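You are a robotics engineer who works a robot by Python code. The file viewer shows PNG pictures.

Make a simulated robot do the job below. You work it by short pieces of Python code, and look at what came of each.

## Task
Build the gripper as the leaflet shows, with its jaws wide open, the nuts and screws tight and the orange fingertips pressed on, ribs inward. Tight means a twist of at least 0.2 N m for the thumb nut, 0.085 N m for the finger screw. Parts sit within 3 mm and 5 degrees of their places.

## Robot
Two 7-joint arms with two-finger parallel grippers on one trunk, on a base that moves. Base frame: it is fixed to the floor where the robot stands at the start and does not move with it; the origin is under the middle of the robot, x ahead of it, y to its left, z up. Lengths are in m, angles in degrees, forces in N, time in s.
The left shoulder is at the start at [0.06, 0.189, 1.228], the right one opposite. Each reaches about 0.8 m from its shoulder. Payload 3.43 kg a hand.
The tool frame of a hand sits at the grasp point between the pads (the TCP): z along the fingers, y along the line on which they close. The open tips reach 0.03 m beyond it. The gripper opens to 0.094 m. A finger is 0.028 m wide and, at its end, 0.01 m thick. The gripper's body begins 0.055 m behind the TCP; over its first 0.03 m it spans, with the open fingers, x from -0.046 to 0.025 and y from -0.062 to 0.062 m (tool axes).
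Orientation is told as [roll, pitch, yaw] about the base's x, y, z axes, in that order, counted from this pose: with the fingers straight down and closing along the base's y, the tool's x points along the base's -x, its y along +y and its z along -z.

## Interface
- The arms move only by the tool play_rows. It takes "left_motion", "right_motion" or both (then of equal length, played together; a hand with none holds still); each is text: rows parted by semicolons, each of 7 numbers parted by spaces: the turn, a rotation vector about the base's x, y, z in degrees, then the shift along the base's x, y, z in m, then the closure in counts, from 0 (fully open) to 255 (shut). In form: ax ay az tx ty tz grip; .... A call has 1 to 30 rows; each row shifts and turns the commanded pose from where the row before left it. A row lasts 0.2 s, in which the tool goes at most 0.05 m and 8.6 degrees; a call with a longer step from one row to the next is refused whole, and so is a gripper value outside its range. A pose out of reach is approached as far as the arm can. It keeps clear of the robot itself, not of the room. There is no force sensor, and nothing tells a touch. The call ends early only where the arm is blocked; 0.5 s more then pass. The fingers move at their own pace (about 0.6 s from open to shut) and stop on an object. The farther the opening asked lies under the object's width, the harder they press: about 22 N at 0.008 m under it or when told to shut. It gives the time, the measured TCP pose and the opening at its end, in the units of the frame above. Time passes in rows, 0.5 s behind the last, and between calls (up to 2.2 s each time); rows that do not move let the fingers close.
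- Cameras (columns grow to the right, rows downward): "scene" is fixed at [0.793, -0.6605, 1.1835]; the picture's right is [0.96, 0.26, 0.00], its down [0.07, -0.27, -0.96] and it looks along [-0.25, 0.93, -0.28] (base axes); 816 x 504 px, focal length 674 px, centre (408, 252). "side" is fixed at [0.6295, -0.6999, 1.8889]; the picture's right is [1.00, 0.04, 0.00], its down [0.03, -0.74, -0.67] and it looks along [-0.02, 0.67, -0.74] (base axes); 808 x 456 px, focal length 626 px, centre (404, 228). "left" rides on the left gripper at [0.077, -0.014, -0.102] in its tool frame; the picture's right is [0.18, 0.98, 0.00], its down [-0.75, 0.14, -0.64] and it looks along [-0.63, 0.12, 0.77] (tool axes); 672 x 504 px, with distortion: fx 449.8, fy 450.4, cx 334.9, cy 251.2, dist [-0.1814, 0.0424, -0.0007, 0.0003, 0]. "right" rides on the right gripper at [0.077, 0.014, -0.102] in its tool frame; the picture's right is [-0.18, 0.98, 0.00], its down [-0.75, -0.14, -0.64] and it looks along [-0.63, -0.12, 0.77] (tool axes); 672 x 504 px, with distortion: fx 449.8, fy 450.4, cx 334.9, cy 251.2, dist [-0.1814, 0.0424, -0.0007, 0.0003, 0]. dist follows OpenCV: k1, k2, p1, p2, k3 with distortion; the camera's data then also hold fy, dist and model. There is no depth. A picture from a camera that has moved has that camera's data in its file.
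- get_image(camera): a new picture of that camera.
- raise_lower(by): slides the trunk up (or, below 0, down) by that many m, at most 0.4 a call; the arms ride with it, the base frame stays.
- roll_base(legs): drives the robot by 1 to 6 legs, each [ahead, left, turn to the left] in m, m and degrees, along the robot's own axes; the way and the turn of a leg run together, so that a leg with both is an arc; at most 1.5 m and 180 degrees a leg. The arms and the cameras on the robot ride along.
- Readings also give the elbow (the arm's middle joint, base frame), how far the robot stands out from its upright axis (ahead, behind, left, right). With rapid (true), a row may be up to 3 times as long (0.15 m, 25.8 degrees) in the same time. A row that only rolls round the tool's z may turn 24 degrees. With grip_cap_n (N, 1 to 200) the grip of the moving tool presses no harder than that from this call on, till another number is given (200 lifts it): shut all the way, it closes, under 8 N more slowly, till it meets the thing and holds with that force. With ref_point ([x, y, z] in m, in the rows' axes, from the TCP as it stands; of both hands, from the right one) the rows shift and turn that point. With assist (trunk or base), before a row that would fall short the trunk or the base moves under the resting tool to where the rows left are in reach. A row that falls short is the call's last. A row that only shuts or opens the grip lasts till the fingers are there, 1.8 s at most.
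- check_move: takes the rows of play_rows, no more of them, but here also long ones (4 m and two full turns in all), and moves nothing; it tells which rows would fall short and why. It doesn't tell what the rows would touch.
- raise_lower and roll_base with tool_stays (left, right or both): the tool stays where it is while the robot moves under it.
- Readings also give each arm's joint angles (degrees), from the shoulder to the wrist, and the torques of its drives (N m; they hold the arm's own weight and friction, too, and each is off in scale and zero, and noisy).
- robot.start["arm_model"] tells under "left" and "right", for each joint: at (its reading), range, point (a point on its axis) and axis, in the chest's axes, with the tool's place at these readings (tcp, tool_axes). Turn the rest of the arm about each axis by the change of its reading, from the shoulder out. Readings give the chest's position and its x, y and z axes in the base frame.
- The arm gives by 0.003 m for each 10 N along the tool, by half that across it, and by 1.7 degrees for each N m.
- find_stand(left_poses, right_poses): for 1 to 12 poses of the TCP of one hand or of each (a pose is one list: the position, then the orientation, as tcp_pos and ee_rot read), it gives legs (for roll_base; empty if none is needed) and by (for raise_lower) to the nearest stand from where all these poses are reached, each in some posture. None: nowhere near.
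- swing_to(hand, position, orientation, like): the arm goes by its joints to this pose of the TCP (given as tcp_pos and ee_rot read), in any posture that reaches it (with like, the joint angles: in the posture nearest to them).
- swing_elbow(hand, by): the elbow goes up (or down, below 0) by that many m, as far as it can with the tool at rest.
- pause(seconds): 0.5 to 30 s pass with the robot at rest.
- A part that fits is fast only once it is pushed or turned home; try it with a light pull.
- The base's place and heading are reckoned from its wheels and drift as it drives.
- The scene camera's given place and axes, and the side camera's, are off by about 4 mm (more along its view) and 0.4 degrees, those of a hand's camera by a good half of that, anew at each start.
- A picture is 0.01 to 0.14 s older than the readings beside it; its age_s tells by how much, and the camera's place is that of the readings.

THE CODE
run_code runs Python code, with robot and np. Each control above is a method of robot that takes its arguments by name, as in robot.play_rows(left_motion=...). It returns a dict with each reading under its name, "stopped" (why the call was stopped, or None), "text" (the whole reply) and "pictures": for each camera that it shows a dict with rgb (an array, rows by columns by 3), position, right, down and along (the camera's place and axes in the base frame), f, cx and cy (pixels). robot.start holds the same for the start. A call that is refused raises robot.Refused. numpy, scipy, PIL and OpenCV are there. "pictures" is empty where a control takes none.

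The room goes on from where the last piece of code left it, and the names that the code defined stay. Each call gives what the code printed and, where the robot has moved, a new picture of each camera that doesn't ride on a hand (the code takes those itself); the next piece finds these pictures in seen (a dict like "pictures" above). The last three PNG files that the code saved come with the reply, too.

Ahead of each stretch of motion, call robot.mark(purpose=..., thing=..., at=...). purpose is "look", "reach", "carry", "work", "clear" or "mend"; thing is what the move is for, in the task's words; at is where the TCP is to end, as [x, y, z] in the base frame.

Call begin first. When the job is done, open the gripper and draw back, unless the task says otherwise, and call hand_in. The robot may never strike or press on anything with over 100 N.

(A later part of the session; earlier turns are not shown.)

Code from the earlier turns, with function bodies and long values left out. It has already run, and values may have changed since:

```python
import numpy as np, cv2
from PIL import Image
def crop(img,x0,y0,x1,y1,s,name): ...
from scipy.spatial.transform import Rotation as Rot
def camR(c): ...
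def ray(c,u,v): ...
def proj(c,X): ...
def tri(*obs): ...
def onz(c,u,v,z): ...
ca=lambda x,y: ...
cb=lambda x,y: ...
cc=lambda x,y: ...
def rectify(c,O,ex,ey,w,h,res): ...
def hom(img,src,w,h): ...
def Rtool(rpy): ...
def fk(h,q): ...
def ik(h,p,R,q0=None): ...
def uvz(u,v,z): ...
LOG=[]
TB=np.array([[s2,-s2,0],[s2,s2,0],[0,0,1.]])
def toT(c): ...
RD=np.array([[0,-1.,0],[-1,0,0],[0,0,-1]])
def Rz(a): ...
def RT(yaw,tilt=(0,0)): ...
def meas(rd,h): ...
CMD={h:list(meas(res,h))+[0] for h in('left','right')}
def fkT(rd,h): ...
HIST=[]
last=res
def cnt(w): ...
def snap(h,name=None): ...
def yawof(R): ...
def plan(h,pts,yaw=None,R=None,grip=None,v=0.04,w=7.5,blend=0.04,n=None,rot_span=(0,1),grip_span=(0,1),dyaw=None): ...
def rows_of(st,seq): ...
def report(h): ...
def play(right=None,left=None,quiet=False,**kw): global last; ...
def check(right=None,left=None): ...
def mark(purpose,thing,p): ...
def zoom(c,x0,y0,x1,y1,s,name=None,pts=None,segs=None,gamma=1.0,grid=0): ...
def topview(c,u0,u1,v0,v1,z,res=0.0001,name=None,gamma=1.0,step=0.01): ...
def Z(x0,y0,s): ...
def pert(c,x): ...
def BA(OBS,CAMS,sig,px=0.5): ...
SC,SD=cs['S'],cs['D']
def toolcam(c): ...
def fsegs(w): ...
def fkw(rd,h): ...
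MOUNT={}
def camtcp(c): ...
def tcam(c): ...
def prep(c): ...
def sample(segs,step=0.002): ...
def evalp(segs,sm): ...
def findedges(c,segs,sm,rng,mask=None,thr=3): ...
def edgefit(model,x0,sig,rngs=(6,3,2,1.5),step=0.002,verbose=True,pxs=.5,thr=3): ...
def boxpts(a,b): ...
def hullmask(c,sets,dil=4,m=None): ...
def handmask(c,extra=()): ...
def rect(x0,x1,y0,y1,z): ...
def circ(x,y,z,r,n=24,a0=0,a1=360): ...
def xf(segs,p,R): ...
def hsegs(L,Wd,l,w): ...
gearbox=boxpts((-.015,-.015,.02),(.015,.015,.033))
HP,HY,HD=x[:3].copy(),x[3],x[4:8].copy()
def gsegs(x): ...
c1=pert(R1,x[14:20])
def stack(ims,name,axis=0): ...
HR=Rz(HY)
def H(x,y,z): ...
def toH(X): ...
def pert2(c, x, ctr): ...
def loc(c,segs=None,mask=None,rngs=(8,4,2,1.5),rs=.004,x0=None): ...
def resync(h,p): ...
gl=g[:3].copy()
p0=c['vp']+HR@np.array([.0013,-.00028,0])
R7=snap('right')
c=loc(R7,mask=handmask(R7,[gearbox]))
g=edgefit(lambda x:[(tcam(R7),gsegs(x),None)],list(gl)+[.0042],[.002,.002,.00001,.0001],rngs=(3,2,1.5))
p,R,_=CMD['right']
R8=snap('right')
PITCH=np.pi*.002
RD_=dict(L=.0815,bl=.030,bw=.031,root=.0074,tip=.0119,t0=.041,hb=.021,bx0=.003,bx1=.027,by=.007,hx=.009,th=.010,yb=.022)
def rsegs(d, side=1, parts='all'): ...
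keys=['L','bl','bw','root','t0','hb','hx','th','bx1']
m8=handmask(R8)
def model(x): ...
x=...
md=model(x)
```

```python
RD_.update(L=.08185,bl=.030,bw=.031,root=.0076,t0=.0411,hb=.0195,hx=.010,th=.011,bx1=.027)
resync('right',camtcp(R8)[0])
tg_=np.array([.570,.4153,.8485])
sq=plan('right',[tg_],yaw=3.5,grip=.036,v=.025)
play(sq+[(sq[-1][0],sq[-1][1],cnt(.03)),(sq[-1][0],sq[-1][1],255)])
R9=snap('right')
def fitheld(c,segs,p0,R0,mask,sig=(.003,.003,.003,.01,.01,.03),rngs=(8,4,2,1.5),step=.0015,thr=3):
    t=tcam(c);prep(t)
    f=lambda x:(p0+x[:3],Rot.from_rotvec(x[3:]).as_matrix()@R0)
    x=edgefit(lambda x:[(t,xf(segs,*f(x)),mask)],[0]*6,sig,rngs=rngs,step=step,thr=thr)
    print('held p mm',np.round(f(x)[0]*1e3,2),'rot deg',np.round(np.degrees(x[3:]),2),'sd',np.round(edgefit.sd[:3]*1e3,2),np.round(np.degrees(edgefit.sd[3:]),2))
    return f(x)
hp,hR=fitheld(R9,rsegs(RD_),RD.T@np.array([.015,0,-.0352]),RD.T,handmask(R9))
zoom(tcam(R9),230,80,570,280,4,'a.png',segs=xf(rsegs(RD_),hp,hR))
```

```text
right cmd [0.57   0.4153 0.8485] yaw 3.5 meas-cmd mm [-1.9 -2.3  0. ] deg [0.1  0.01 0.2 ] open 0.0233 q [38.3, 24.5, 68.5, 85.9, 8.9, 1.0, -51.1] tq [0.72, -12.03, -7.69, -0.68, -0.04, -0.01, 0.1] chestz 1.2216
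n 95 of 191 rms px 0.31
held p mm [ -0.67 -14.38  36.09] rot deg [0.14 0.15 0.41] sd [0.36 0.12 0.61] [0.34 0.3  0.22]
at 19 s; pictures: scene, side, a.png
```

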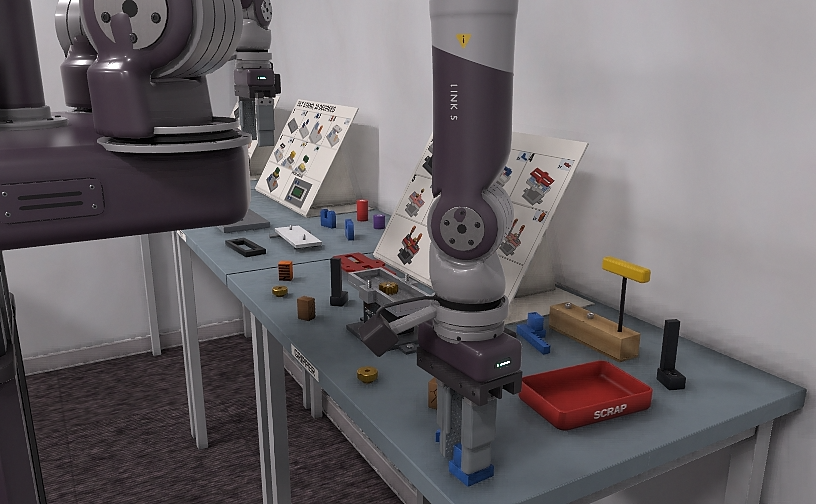

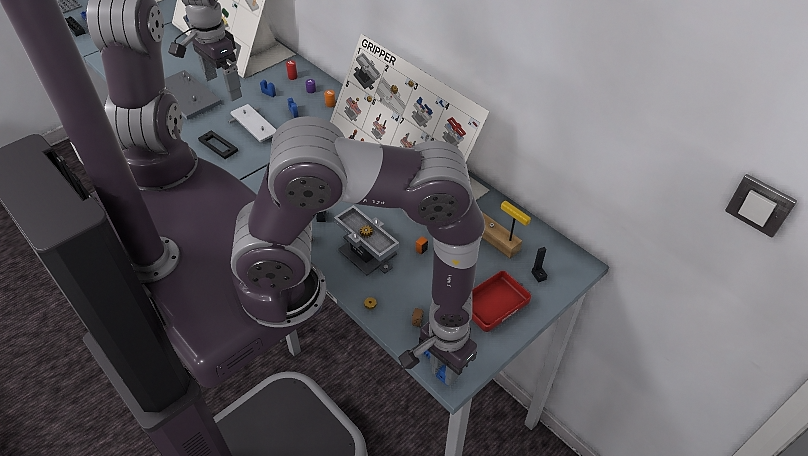

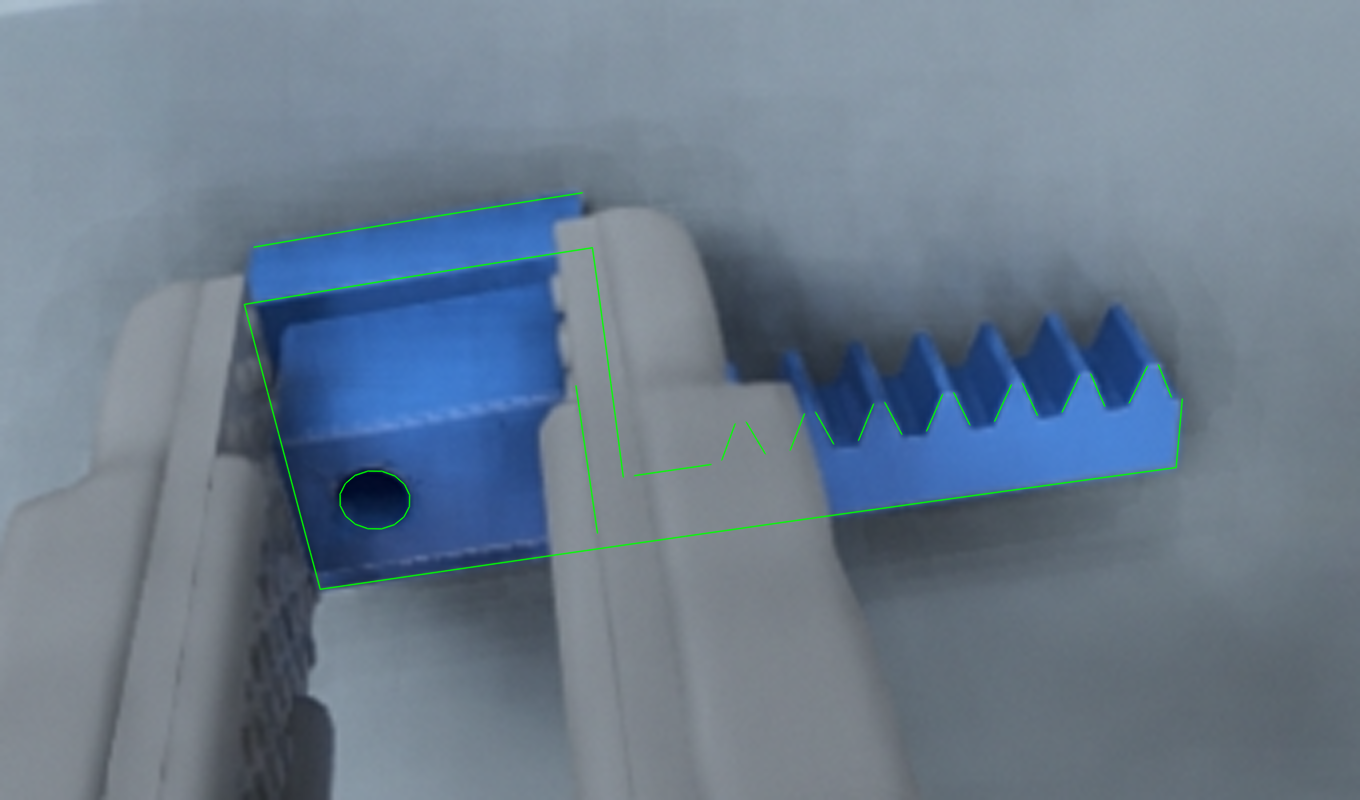

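```python
def tcp_for(P_,Rw,hp,hR):
    R=Rw@hR.T;return P_-R@hp,R
def rackboxes(hp,hR,d=RD_):
    return [b@hR.T+hp for b in(boxpts((-d['L'],d['yb']-d['tip'],-d['th']),(0,d['yb'],0)),boxpts((-d['bl'],d['yb']-d['bw'],-d['th']),(0,d['yb'],0)),boxpts((-.027,-.007,0),(-.003,.007,.02)))]
resync('right',CMD['right'][0]+[-.001,-.002,0])
p1,R1_=tcp_for(H(.0695,-.0003,.019),HR,hp,hR);yw=yawof(R1_);print(p1,yw)
mark('carry','right rack',p1-[0,0,.02])
p=CMD['right'][0]
play(plan('right',[[p[0],p[1],.965],[p1[0],p1[1],.965],p1],yaw=yw,blend=.05))
R10=snap('right');c=loc(R10,mask=handmask(R10,rackboxes(hp,hR)))
hp,hR=fitheld(R10,rsegs(RD_),hp,hR,handmask(R10),rngs=(3,2,1.5))
def inH(c,hp,hR):
    P_=toH(c['vp']+c['vR']@hp);Q=HR.T@c['vR']@hR;return P_,Q
P_,Q=inH(c,hp,hR);print(P_*1e3,np.degrees(Rot.from_matrix(Q).as_rotvec()))
zoom(c,200,20,672,300,3,'a.png',segs=c['segs']+xf(rsegs(RD_),c['vp']+c['vR']@hp,c['vR']@hR))
topview(c,HP[0]-.02,HP[0]+.02,HP[1]-.02,HP[1]+.02,HP[2]-.001,0.00006,'b.png',step=.005)
```

```text
[0.2847 0.5082 0.933 ] -0.0016100334514798668
right cmd [0.2847 0.5082 0.933 ] yaw -0.0 meas-cmd mm [-2.   1.  -0.8] deg [-0.2  0.1  0.3] open 0.0001 q [-22.0, 29.5, 38.9, 100.5, 0.9, 11.1, 20.6] tq [-0.25, -14.61, -9.16, -1.24, -0.02, -0.03, 0.07] chestz 1.2337
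n 236 of 371 rms px 0.18
loc shift mm [ 0.6  -1.58 -0.87] deg [ 0.03 -0.03  0.  ] sd [0.27 0.18 0.36] | tcp [0.2838 0.5072 0.9323] vis-cmd [-0.81 -1.05 -0.64] rot [-0.08  0.1   0.28]
n 30 of 191 rms px 0.45
held p mm [  0.5  -15.46  34.54] rot deg [-0.12 -0.03 -0.34] sd [1.29 0.37 1.45] [0.54 0.57 0.81]
[69.8139 -2.5904 19.9216] [-0.2072  0.0712  0.6188]
at 22 s; pictures: scene, side, a.png, b.png
```

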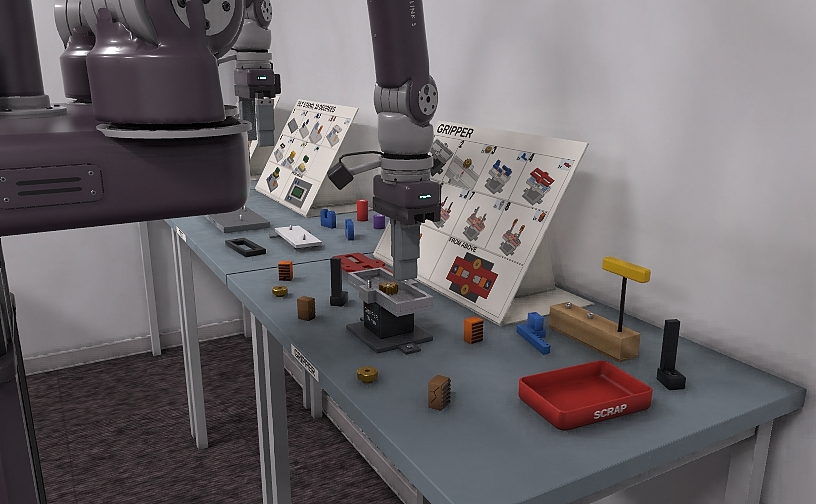

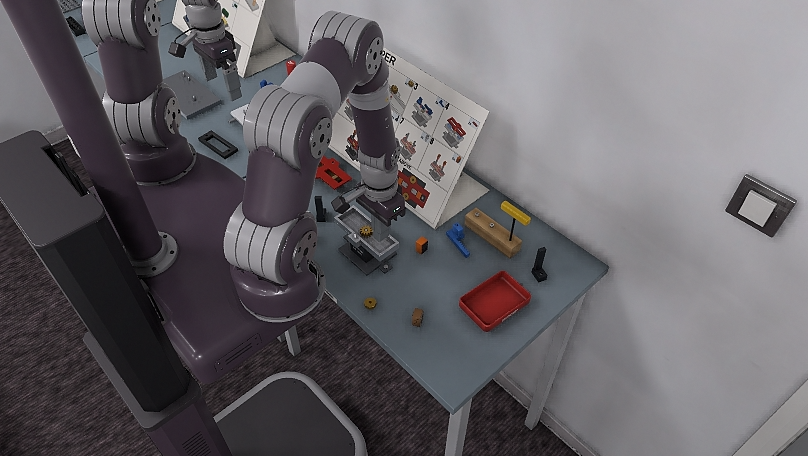

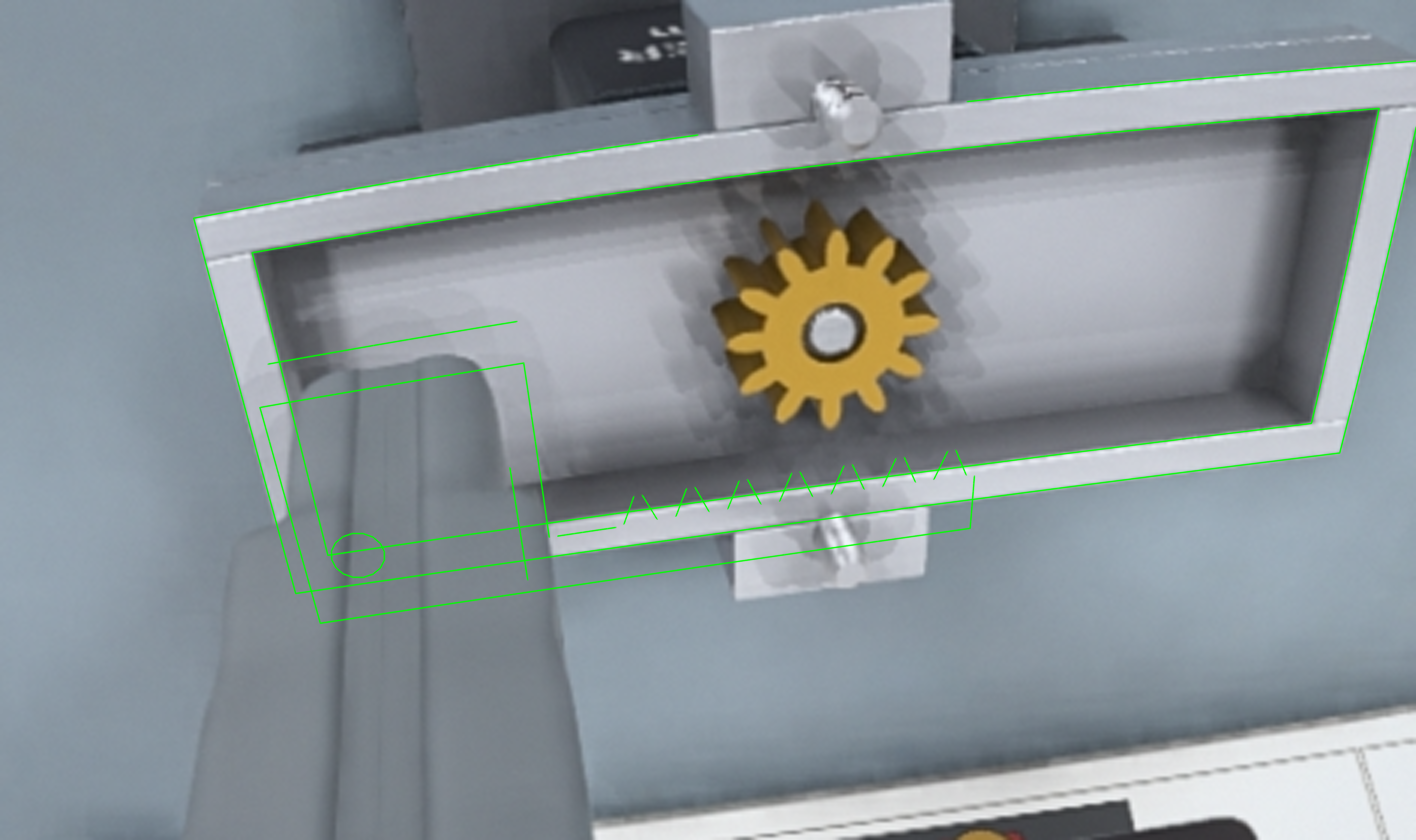

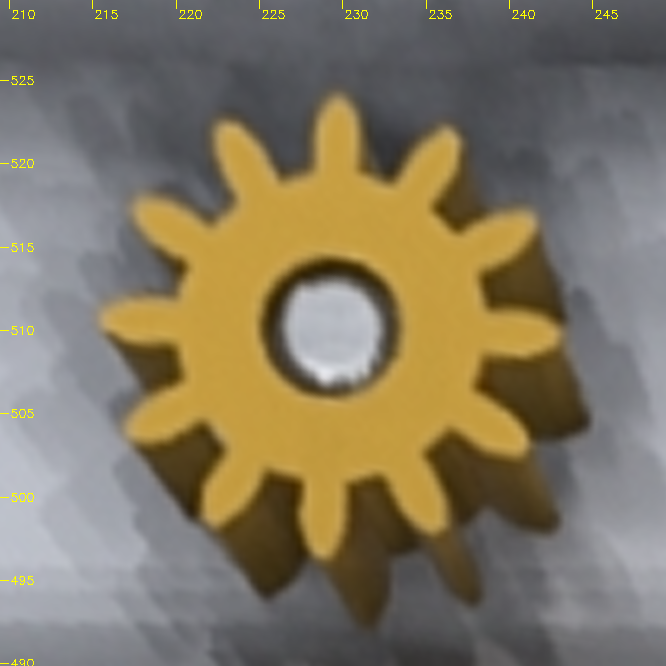

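```python
s_=snap('scene');d_=snap('side');L3=snap('left')
for n,c_ in(('scene',s_),('side',d_),('left',L3),('right',R10)):
    im=c_['rgb'].astype(int);m=((im[...,2]-im[...,0]>28)&(im[...,2]-im[...,1]>14)&(im[...,2]>1.5*im[...,0])).astype(np.uint8)
    k,lab,st,ce=cv2.connectedComponentsWithStats(m);print(n,[(np.round(ce[i]).tolist(),int(st[i,4])) for i in range(1,k) if st[i,4]>3])
zoom(d_,130,150,560,456,3,'a.png',gamma=.6);zoom(s_,0,200,520,504,2.5,'b.png',gamma=.6);Image.fromarray(R10['rgb']).save('r.png')
print(HIST[-1][0]['text'])
```

```text
scene [([523.0, 156.0], 12), ([496.0, 164.0], 24), ([508.0, 171.0], 23), ([500.0, 170.0], 4), ([327.0, 218.0], 252), ([349.0, 229.0], 167), ([534.0, 332.0], 799)]
side [([264.0, 83.0], 51), ([419.0, 101.0], 17), ([440.0, 102.0], 6), ([430.0, 111.0], 10), ([458.0, 238.0], 403)]
left [([371.0, 267.0], 1335), ([459.0, 284.0], 145), ([655.0, 307.0], 26), ([665.0, 309.0], 24), ([660.0, 344.0], 30), ([670.0, 345.0], 20)]
right [([243.0, 314.0], 562)]
time: 22.2
left_tcp_pos: [0.1807, 0.4865, 1.0613]
left_ee_rot: [-0.1, 0.0, 44.6]
left_opening: 0.0941
left_joint angles: [43.0, 16.9, 27.0, 103.3, 0.0, 32.9, -43.0]
left_joint torques: [0.28, -9.43, -8.62, -2.96, 0.09, 0.16, -0.05]
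left_elbow: [0.1721, 0.3073, 1.4776]
right_tcp_pos: [0.56, 0.1602, 0.9322]
right_ee_rot: [0.1, 0.2, 45.3]
right_opening: 0.0001
right_joint angles: [-22.0, 29.5, 38.9, 100.5, 0.9, 11.1, 20.6]
right_joint torques: [-0.25, -14.61, -9.16, -1.24, -0.02, -0.03, 0.07]
right_elbow: [0.5261, 0.0829, 1.3967]
right joints allow a turn about the tool's z of: [150.0, -190.0]
trunk travel left (down, up): [-0.794, 0.196]
robot x, y, heading: [0.2581, -0.0474, 44.9]
stands out: [0.411, 0.256, 0.495, 0.273]
chest position: [0.2566, -0.0467, 1.2337]
chest axes: [[0.7111, 0.7031, -0.0015], [-0.7031, 0.7111, -0.001], [0.0004, 0.0018, 1.0]]
at 22 s; pictures: a.png, b.png, r.png
```

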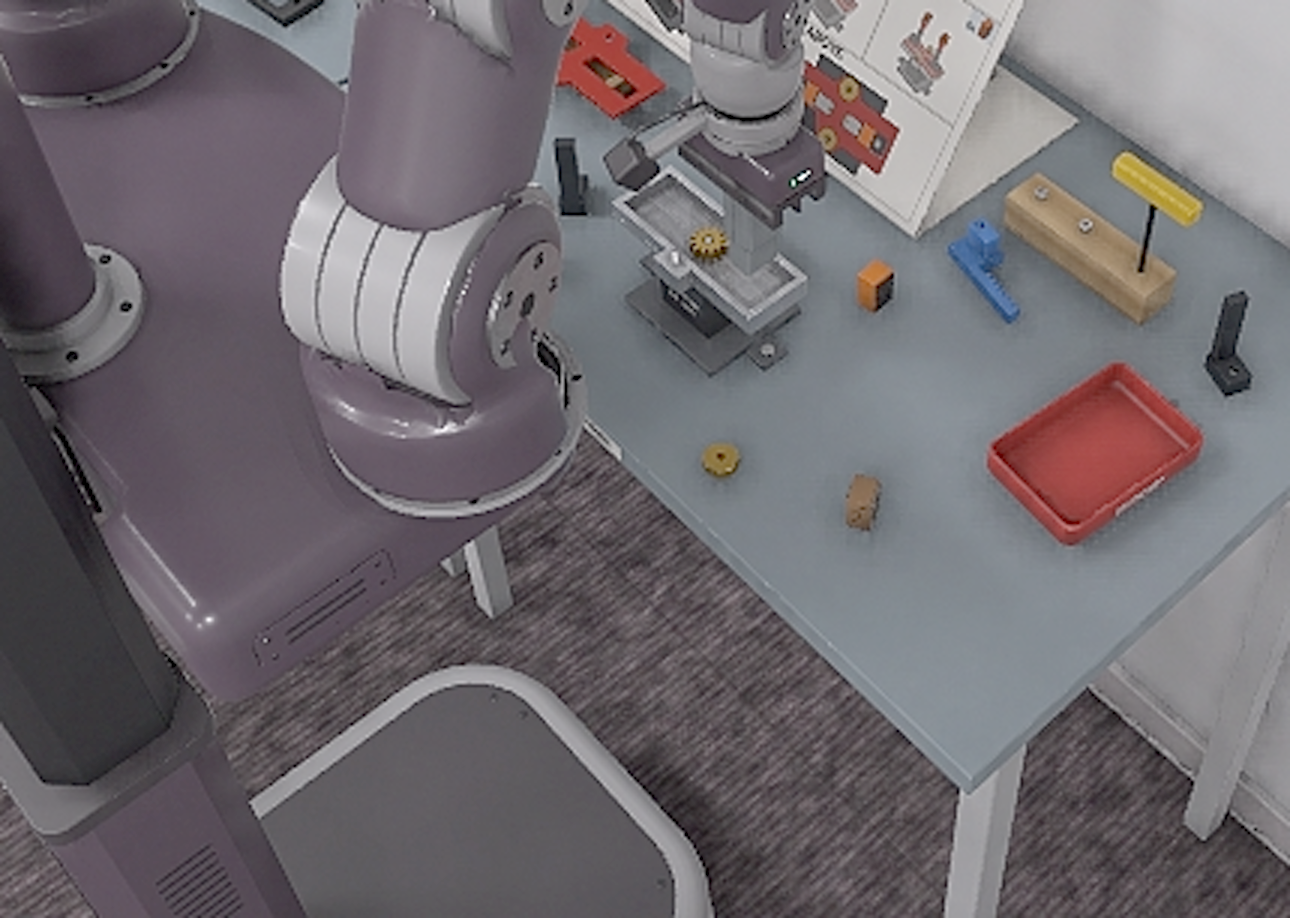

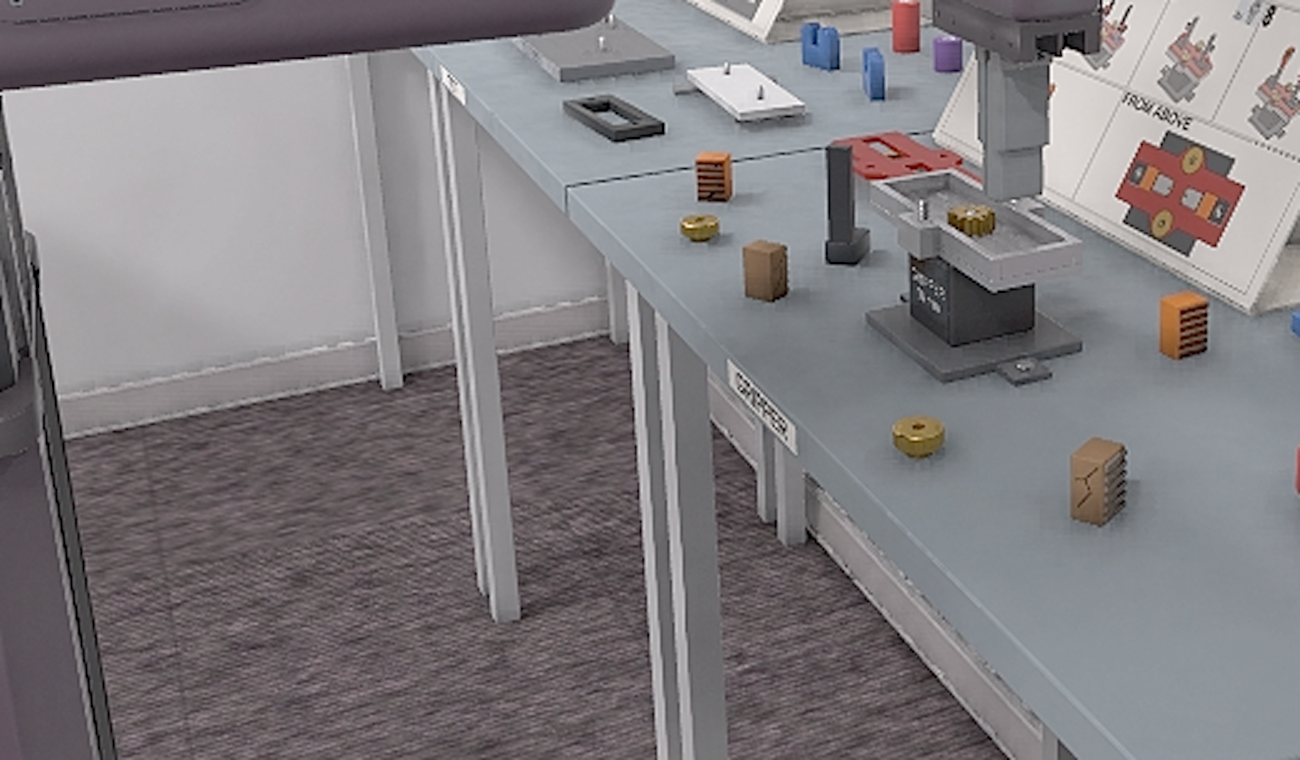

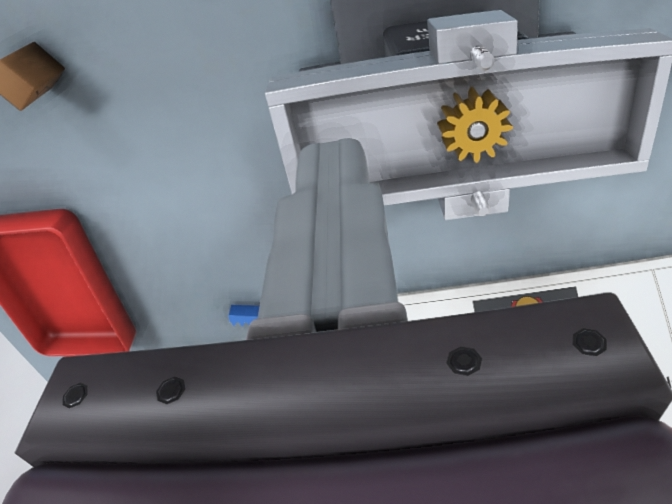

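```python
def withimg(cam,c_): d=dict(cam);d['rgb']=c_['rgb'];d.pop('lab',None);return d
a=topview(withimg(SD,d_),-.5,1.5,-.5,1.0,0,0.002,gamma=.6,step=.1)
Image.fromarray(a).save('a.png')
print(SD['position'],SC['position'])
zoom(d_,200,330,620,456,3,'b.png',gamma=.5)
```

```text
[ 0.9421 -0.0483  1.8879] [1.0257 0.0861 1.1855]
at 22 s; pictures: a.png, b.png
```

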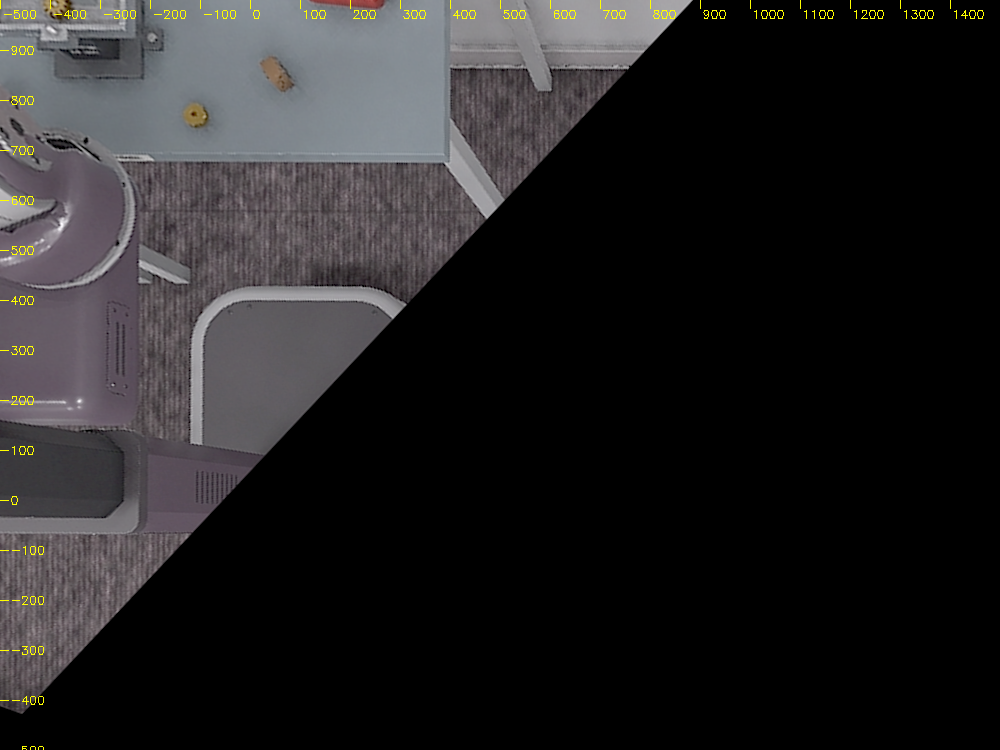

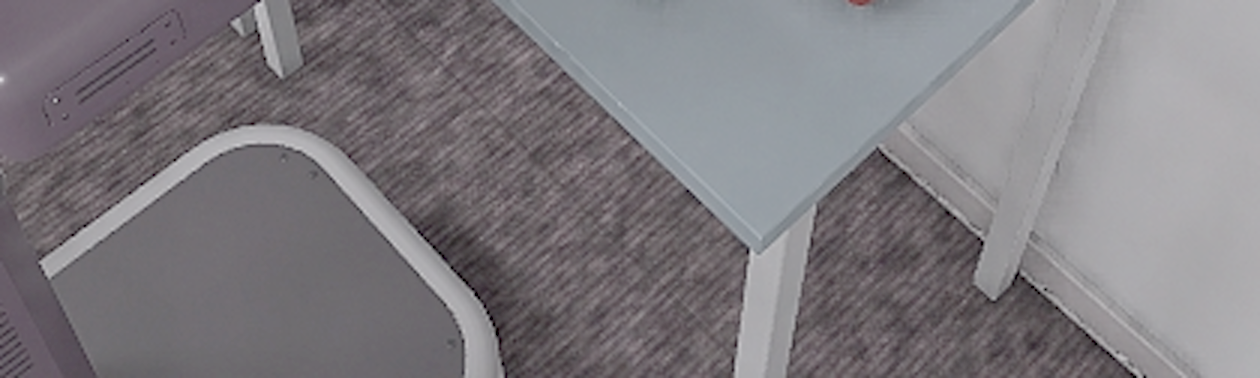

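```python
resync('right',c['vp'])
Rl=RT(-90,tilt=(0,27));print(Rl[:,2])
sq=plan('right',[[.30,.51,.99],[.66,.46,.99],[.74,.25,.90]],R=Rl,grip=.094,blend=.1,rot_span=(.1,1),v=.045)
print(len(sq));check(right=sq)
```

```text
[-0.454  0.    -0.891]
19
every row is in reach
at 22 s; pictures: scene, side
```

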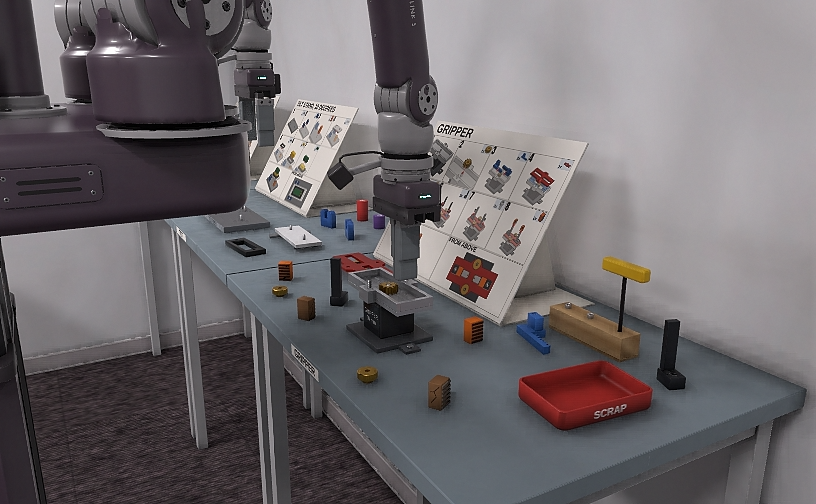

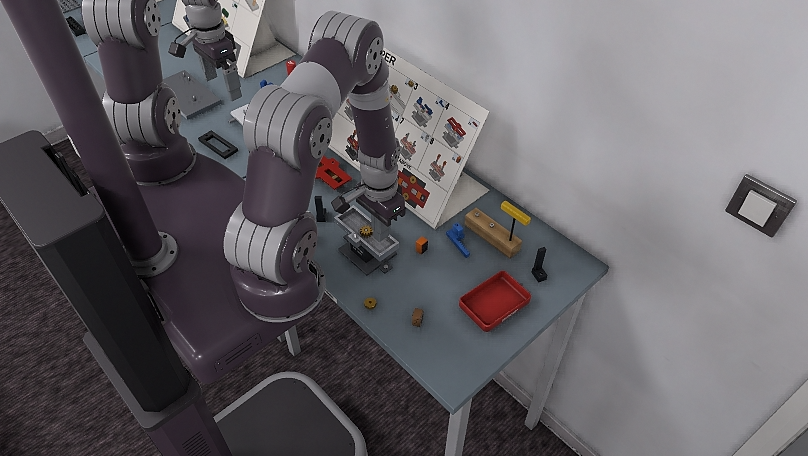

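```python
mark('mend','look for the fallen rack',[.74,.25,.90])
play(sq)
R11=snap('right','r.png')
def blues(c_):
    im=c_['rgb'].astype(int);m=((im[...,2]-im[...,0]>28)&(im[...,2]-im[...,1]>14)&(im[...,2]>1.5*im[...,0])).astype(np.uint8)
    k,lab,st,ce=cv2.connectedComponentsWithStats(m);return [(np.round(ce[i],1).tolist(),int(st[i,4])) for i in range(1,k) if st[i,4]>3]
for b in blues(R11): print(b,onz(R11,*b[0],0.01))
```

```text
right cmd [0.74 0.25 0.9 ] yaw -90.0 meas-cmd mm [-0.   0.8  1.2] deg [ 0.09 -0.1   0.15] open 0.094 q [83.8, 53.5, 27.4, 75.5, 3.6, 50.3, 2.8] tq [0.13, -18.25, -9.83, -1.88, -0.03, 0.33, 0.1] chestz 1.2341
([285.1, 52.7], 435) [0.4881 0.1069 0.01  ]
at 27 s; pictures: scene, side, r.png
```

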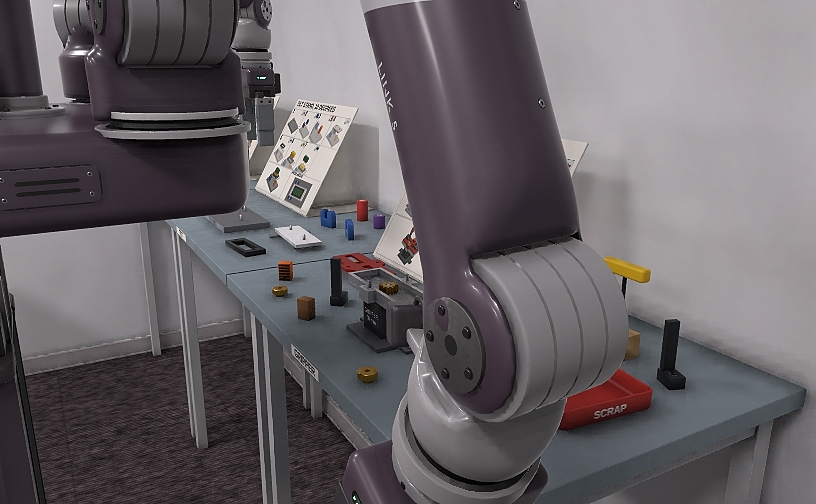

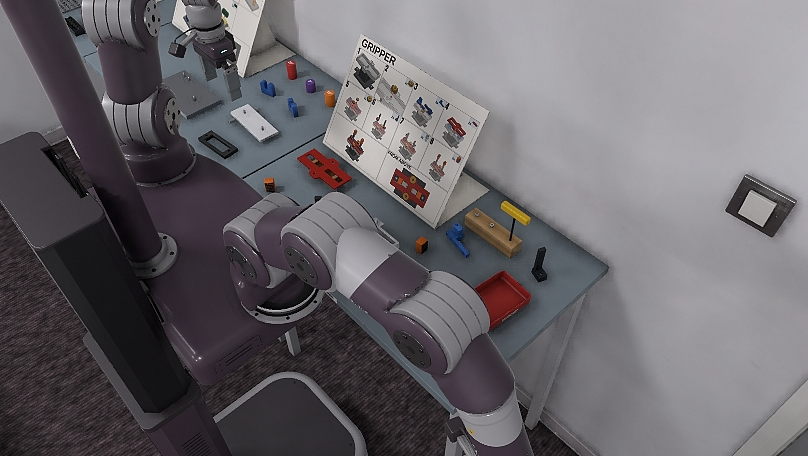

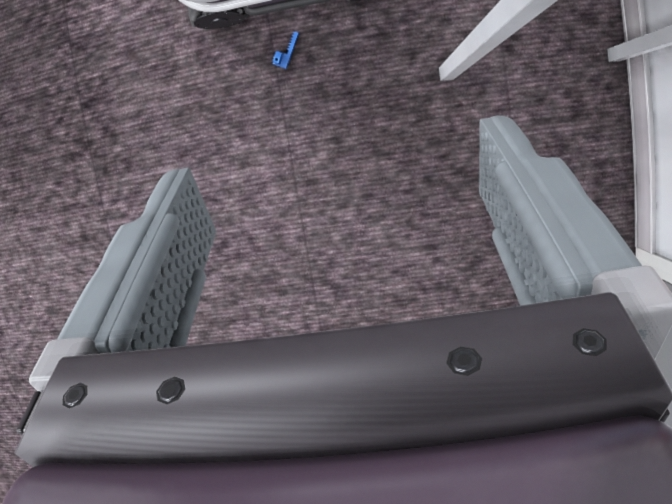

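```python
stack([zoom(R11,260,22,315,80,12),topview(R11,.3,.65,-.1,.25,.01,.0005,step=.05)],'a.png',1)
```

```text
at 27 s; pictures: a.png
```

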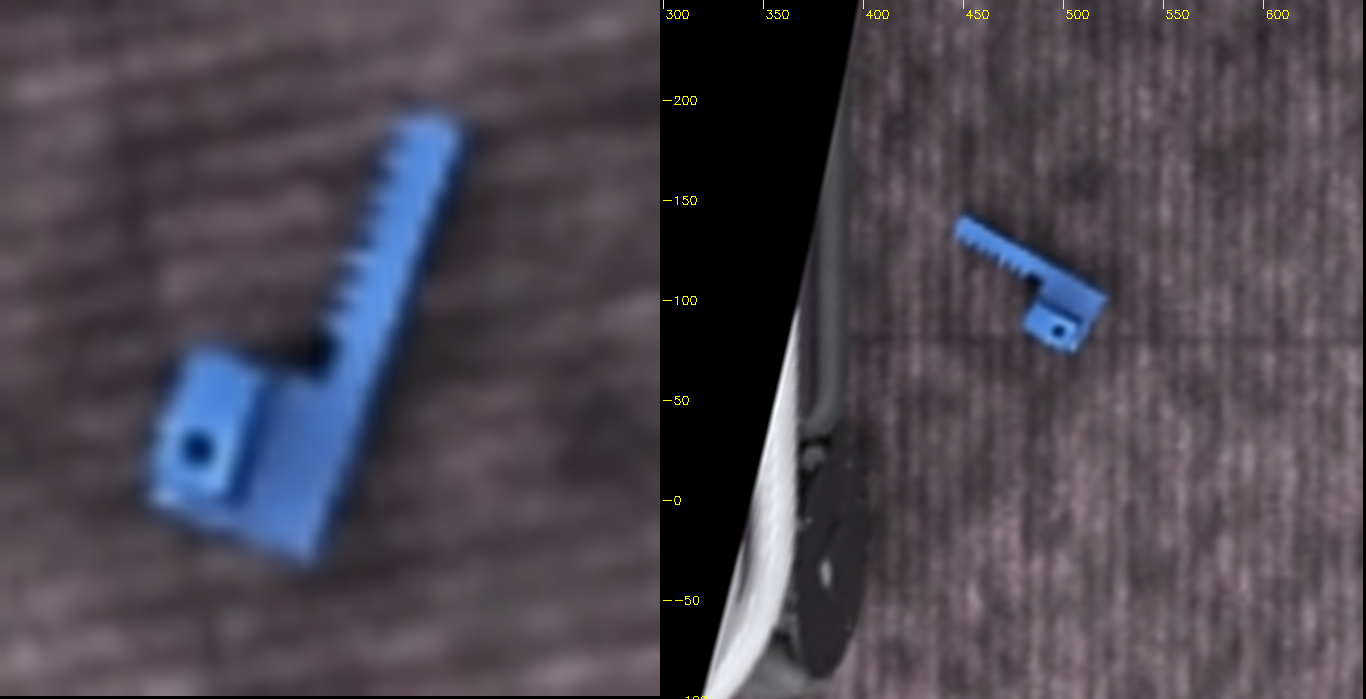

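```python
def after_body(rd):
    global last
    rd.pop('pictures',None);last=rd
    for h in('left','right'):
        c_=snap(h);p,R=camtcp(c_);p=(p+c_['p'])/2;CMD[h][0]=p;CMD[h][1]=Rot.from_matrix([R,c_['R']]).mean().as_matrix()
        print(h,p,yawof(R),rd[h+'_joint angles'])
    print(rd['stopped'],TB@np.r_[rd['robot x, y, heading'][:2],0],rd['robot x, y, heading'][2],rd['chest position'],rd['trunk travel left (down, up)'])
mark('mend','fallen rack',[.498,.091,.047])
after_body(robot.roll_base(legs=[[-0.30,0.22,0]]))
stack([LOG[-2]['rgb'],LOG[-1]['rgb']],'a.png',1)
for b in blues(LOG[-1]): print(b,onz(LOG[-1],*b[0],0.01))
```

```text
left [-0.4355  0.1794  1.0625] -0.929113177046569 [42.9, 17.0, 27.0, 103.2, 0.0, 33.0, -43.0]
right [ 0.5165 -0.0511  0.9001] -90.46664439594228 [83.8, 53.5, 27.4, 75.5, 3.6, 50.3, 2.8]
None [-0.0132 -0.1481  0.    ] 44.0 [-0.1113, -0.1002, 1.2334] [-0.806, 0.184]
([435.1, 129.8], 432) [0.4815 0.1039 0.01  ]
at 29 s; pictures: scene, side, a.png
```

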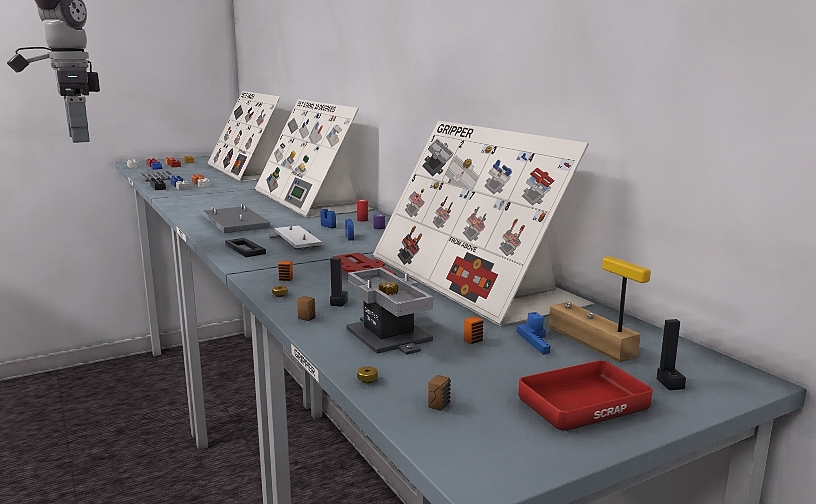

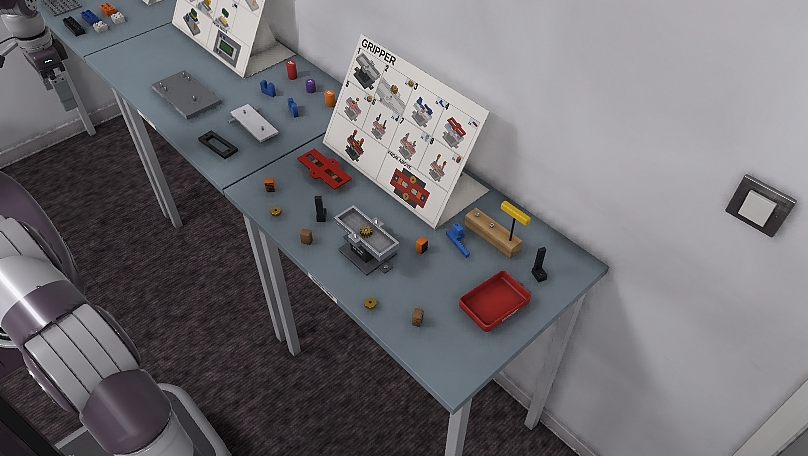

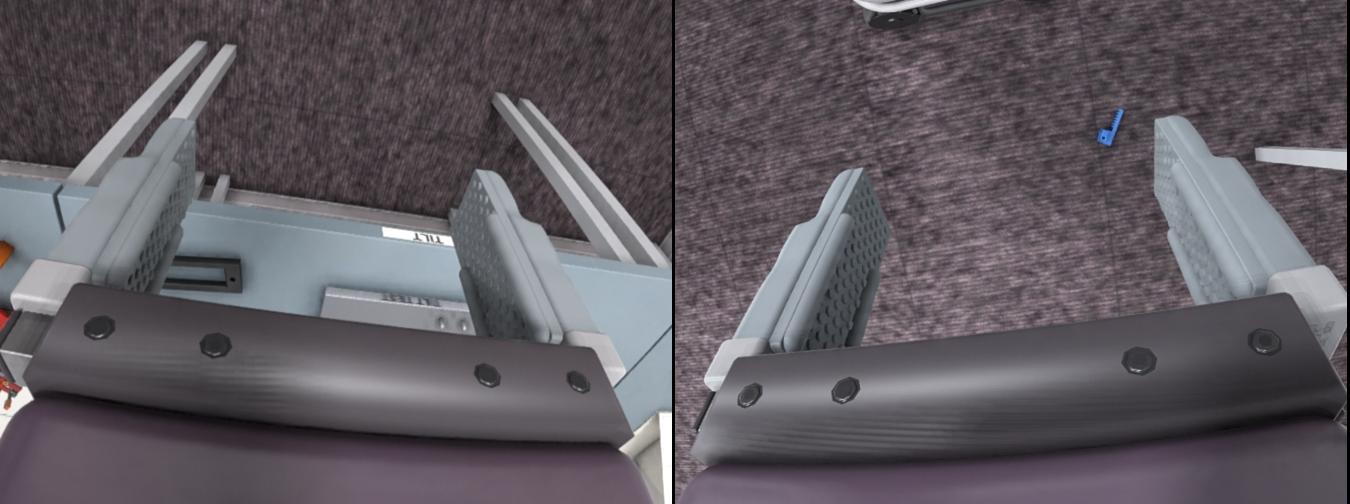

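```python
r_=robot.raise_lower(by=-0.38);print(r_['stopped'])
after_body(robot.raise_lower(by=-0.38))
play(plan('right',[[.492,.088,.115]],yaw=-119,grip=.04))
R12=snap('right','r.png')
print(camtcp(R12)[0])
topview(R12,.43,.54,.05,.15,.011,0.00015,'a.png')
```

```text
None
left [-0.4381  0.1778  0.303 ] -0.9381206923312376 [42.9, 16.3, 28.7, 102.0, 0.0, 33.1, -42.9]
right [ 0.5154 -0.0512  0.1408] -90.41005237927777 [83.8, 53.4, 28.3, 74.8, 3.6, 50.4, 2.8]
None [-0.0132 -0.1481  0.    ] 44.0 [-0.1129, -0.0987, 0.4751] [-0.046, 0.944]
right cmd [0.492 0.088 0.115] yaw -119.0 meas-cmd mm [-0.5  0.7 -0.1] deg [-0.13  0.18  0.1 ] open 0.0399 q [59.0, 44.8, 36.3, 87.4, 0.4, 11.6, 58.6] tq [0.93, -15.98, -9.65, -1.84, 0.0, -0.01, 0.07] chestz 0.4751
[0.4934 0.0879 0.1147]
at 42 s; pictures: scene, side, r.png, a.png
```

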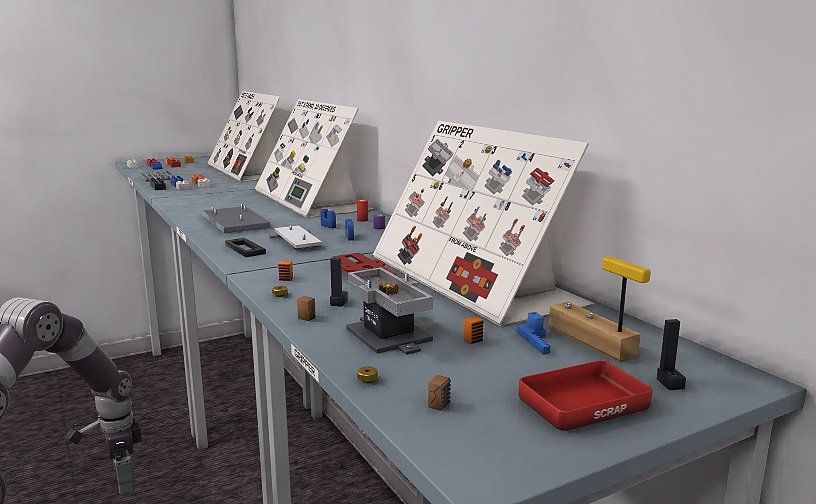

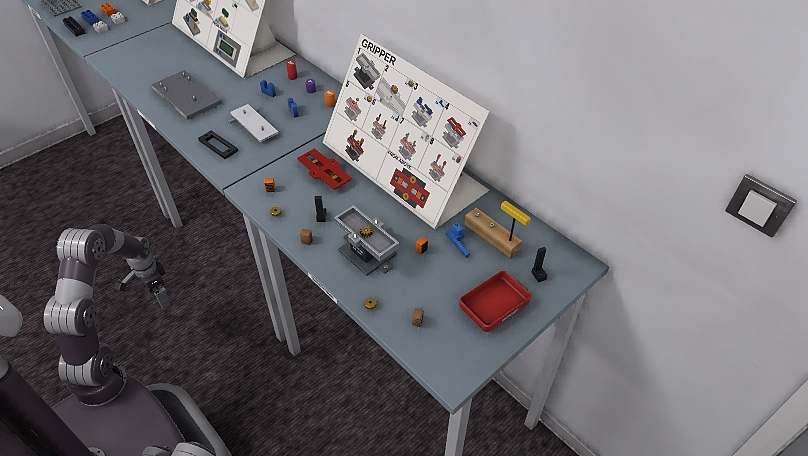

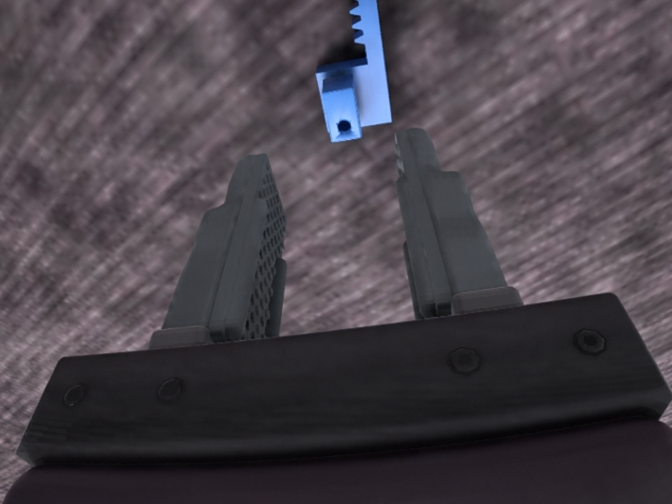

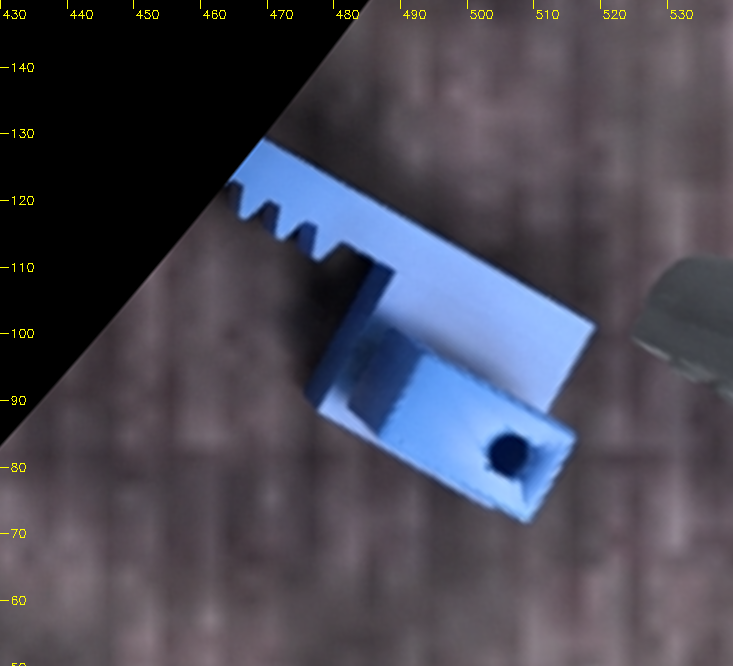

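```python
def boxedges(a,b,vert=True,bottom=True):
    s=rect(a[0],b[0],a[1],b[1],b[2])
    if bottom: s+=rect(a[0],b[0],a[1],b[1],a[2])
    if vert: s+=[np.array([[x,y,a[2]],[x,y,b[2]]]) for x in(a[0],b[0]) for y in(a[1],b[1])]
    return s
def occl(o,X,a,b,e):
    a=np.array(a)-e;b=np.array(b)+e;d=X-o
    with np.errstate(all='ignore'):
        t0=(a-o)/d;t1=(b-o)/d
    tn=np.minimum(t0,t1).max(1);tf=np.maximum(t0,t1).min(1);return (tn<tf)&(tn<1)&(tf>0)
def visible(segs,o,boxes,step=.0015):
    """o: camera position in the model's frame; boxes: (a,b,margin). returns short visible pieces"""
    pcs=[]
    for sg in segs:
        sg=np.asarray(sg,float)
        if len(sg)==2:
            n=max(1,int(np.linalg.norm(sg[1]-sg[0])/step));q=np.linspace(sg[0],sg[1],n+1)
        else: q=sg
        pcs+=[q[i:i+2] for i in range(len(q)-1)]
    pcs=np.array(pcs);ok=np.ones(len(pcs),bool)
    for a,b,e in boxes:
        for k in(0,1): ok&=~occl(o,pcs[:,k],a,b,e)
    return list(pcs[ok])
def sample(segs,step=0.002):
    out=[]
    for i,sg in enumerate(segs):
        if len(sg)==2:
            n=max(1,int(np.linalg.norm(sg[1]-sg[0])/step));out+=[(i,t) for t in (np.arange(n)+.5)/n]
        else: out+=[(i,t) for t in (np.arange(len(sg)-1)+.5)/(len(sg)-1)]
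    return out
def rackmodel(o,d=RD_):
    yb=d['yb'];A=lambda *q:np.array(q,float);yr=yb-d['root'];yt=yb-d['tip'];yf=yb-d['bw']
    s=[A([-d['L'],yb,0],[0,yb,0]),A([0,yb,0],[0,yf,0]),A([-d['L'],yb,0],[-d['L'],yr,0]),A([-d['bl'],yr,0],[-d['bl'],yf,0]),A([-d['bl'],yr,0],[-d['t0']+.003,yr,0]),A([-d['bl'],yf,0],[0,yf,0])]
    for k in range(7):
        xc=-d['t0']-k*PITCH
        for sg in(1,-1): s.append(A([xc+sg*.0005,yt+.0003,0],[xc+sg*.0020,yr-.0003,0]))
    s+=[circ(-d['hx'],0,d['hb'],.0028,16)]
    bx=[((-.027,-.007,0),(-.003,.007,d['hb']-.0012),.0008)]
    return visible(s,o,bx)
prep(R12);p0=np.array([.5084,.0819,.011]);s=rackmodel(Rz(29.5)@(R12['position']-p0))
x=edgefit(lambda x:[(R12,xf(s,x[:3],Rz(x[3])),handmask(R12))],list(p0)+[-29.5],[.002,.002,.002,2],rngs=(3,2,1.5));print(x,edgefit.sd)
zoom(R12,290,0,420,150,5,'a.png',segs=xf(s,x[:3],Rz(x[3])))
resync('right',camtcp(R12)[0])
tg_=x[:3]+Rz(x[3])@[-.016,0,.0345]
sq=plan('right',[tg_+[0,0,.025],tg_],yaw=x[3]-90,grip=.028,v=.03,blend=.015);print(tg_)
```

```text
n 96 of 136 rms px 0.32
[  0.5079   0.0824   0.0123 -29.2613] [0.0003 0.0002 0.0008 0.2487]
[0.494  0.0902 0.0468]
at 42 s; pictures: a.png
```

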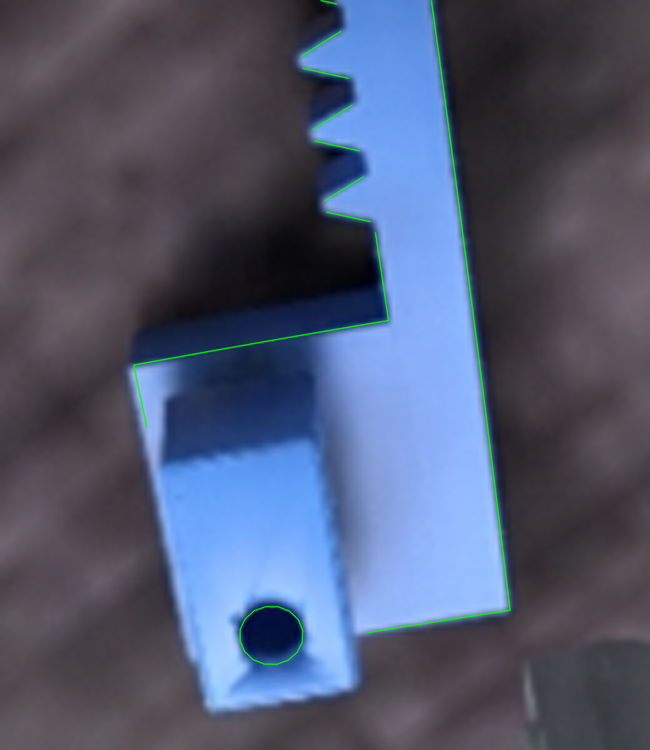

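```python
mark('mend','fallen rack',tg_)
play(sq+[(sq[-1][0],sq[-1][1],cnt(.022)),(sq[-1][0],sq[-1][1],255)],grip_cap_n=10)
R13=snap('right')
def fitrack(c,hp,hR,**k):
    s=rackmodel(hR.T@(MOUNT[c['hand']][0]-hp));return fitheld(c,s,hp,hR,handmask(c),**k)+(s,)
hR0=RT(-90).T
hp,hR,s=fitrack(R13,hR0@np.array([.016,0,-.0345]),hR0)
zoom(tcam(R13),250,0,450,260,3,'a.png',segs=xf(s,hp,hR))
```

```text
right cmd [0.494  0.0902 0.0468] yaw -119.3 meas-cmd mm [-3.  -0.2 -1.3] deg [-0.36 -0.03  0.06] open 0.0139 q [58.5, 57.6, 36.5, 78.0, -2.1, 8.0, 62.1] tq [0.27, -16.95, -9.04, -1.34, -0.07, 0.01, 0.12] chestz 0.4751
n 64 of 135 rms px 0.28
held p mm [-16.67   0.35  32.11] rot deg [0.   0.09 0.31] sd [0.22 0.19 0.51] [0.49 0.55 0.22]
at 45 s; pictures: scene, side, a.png
```

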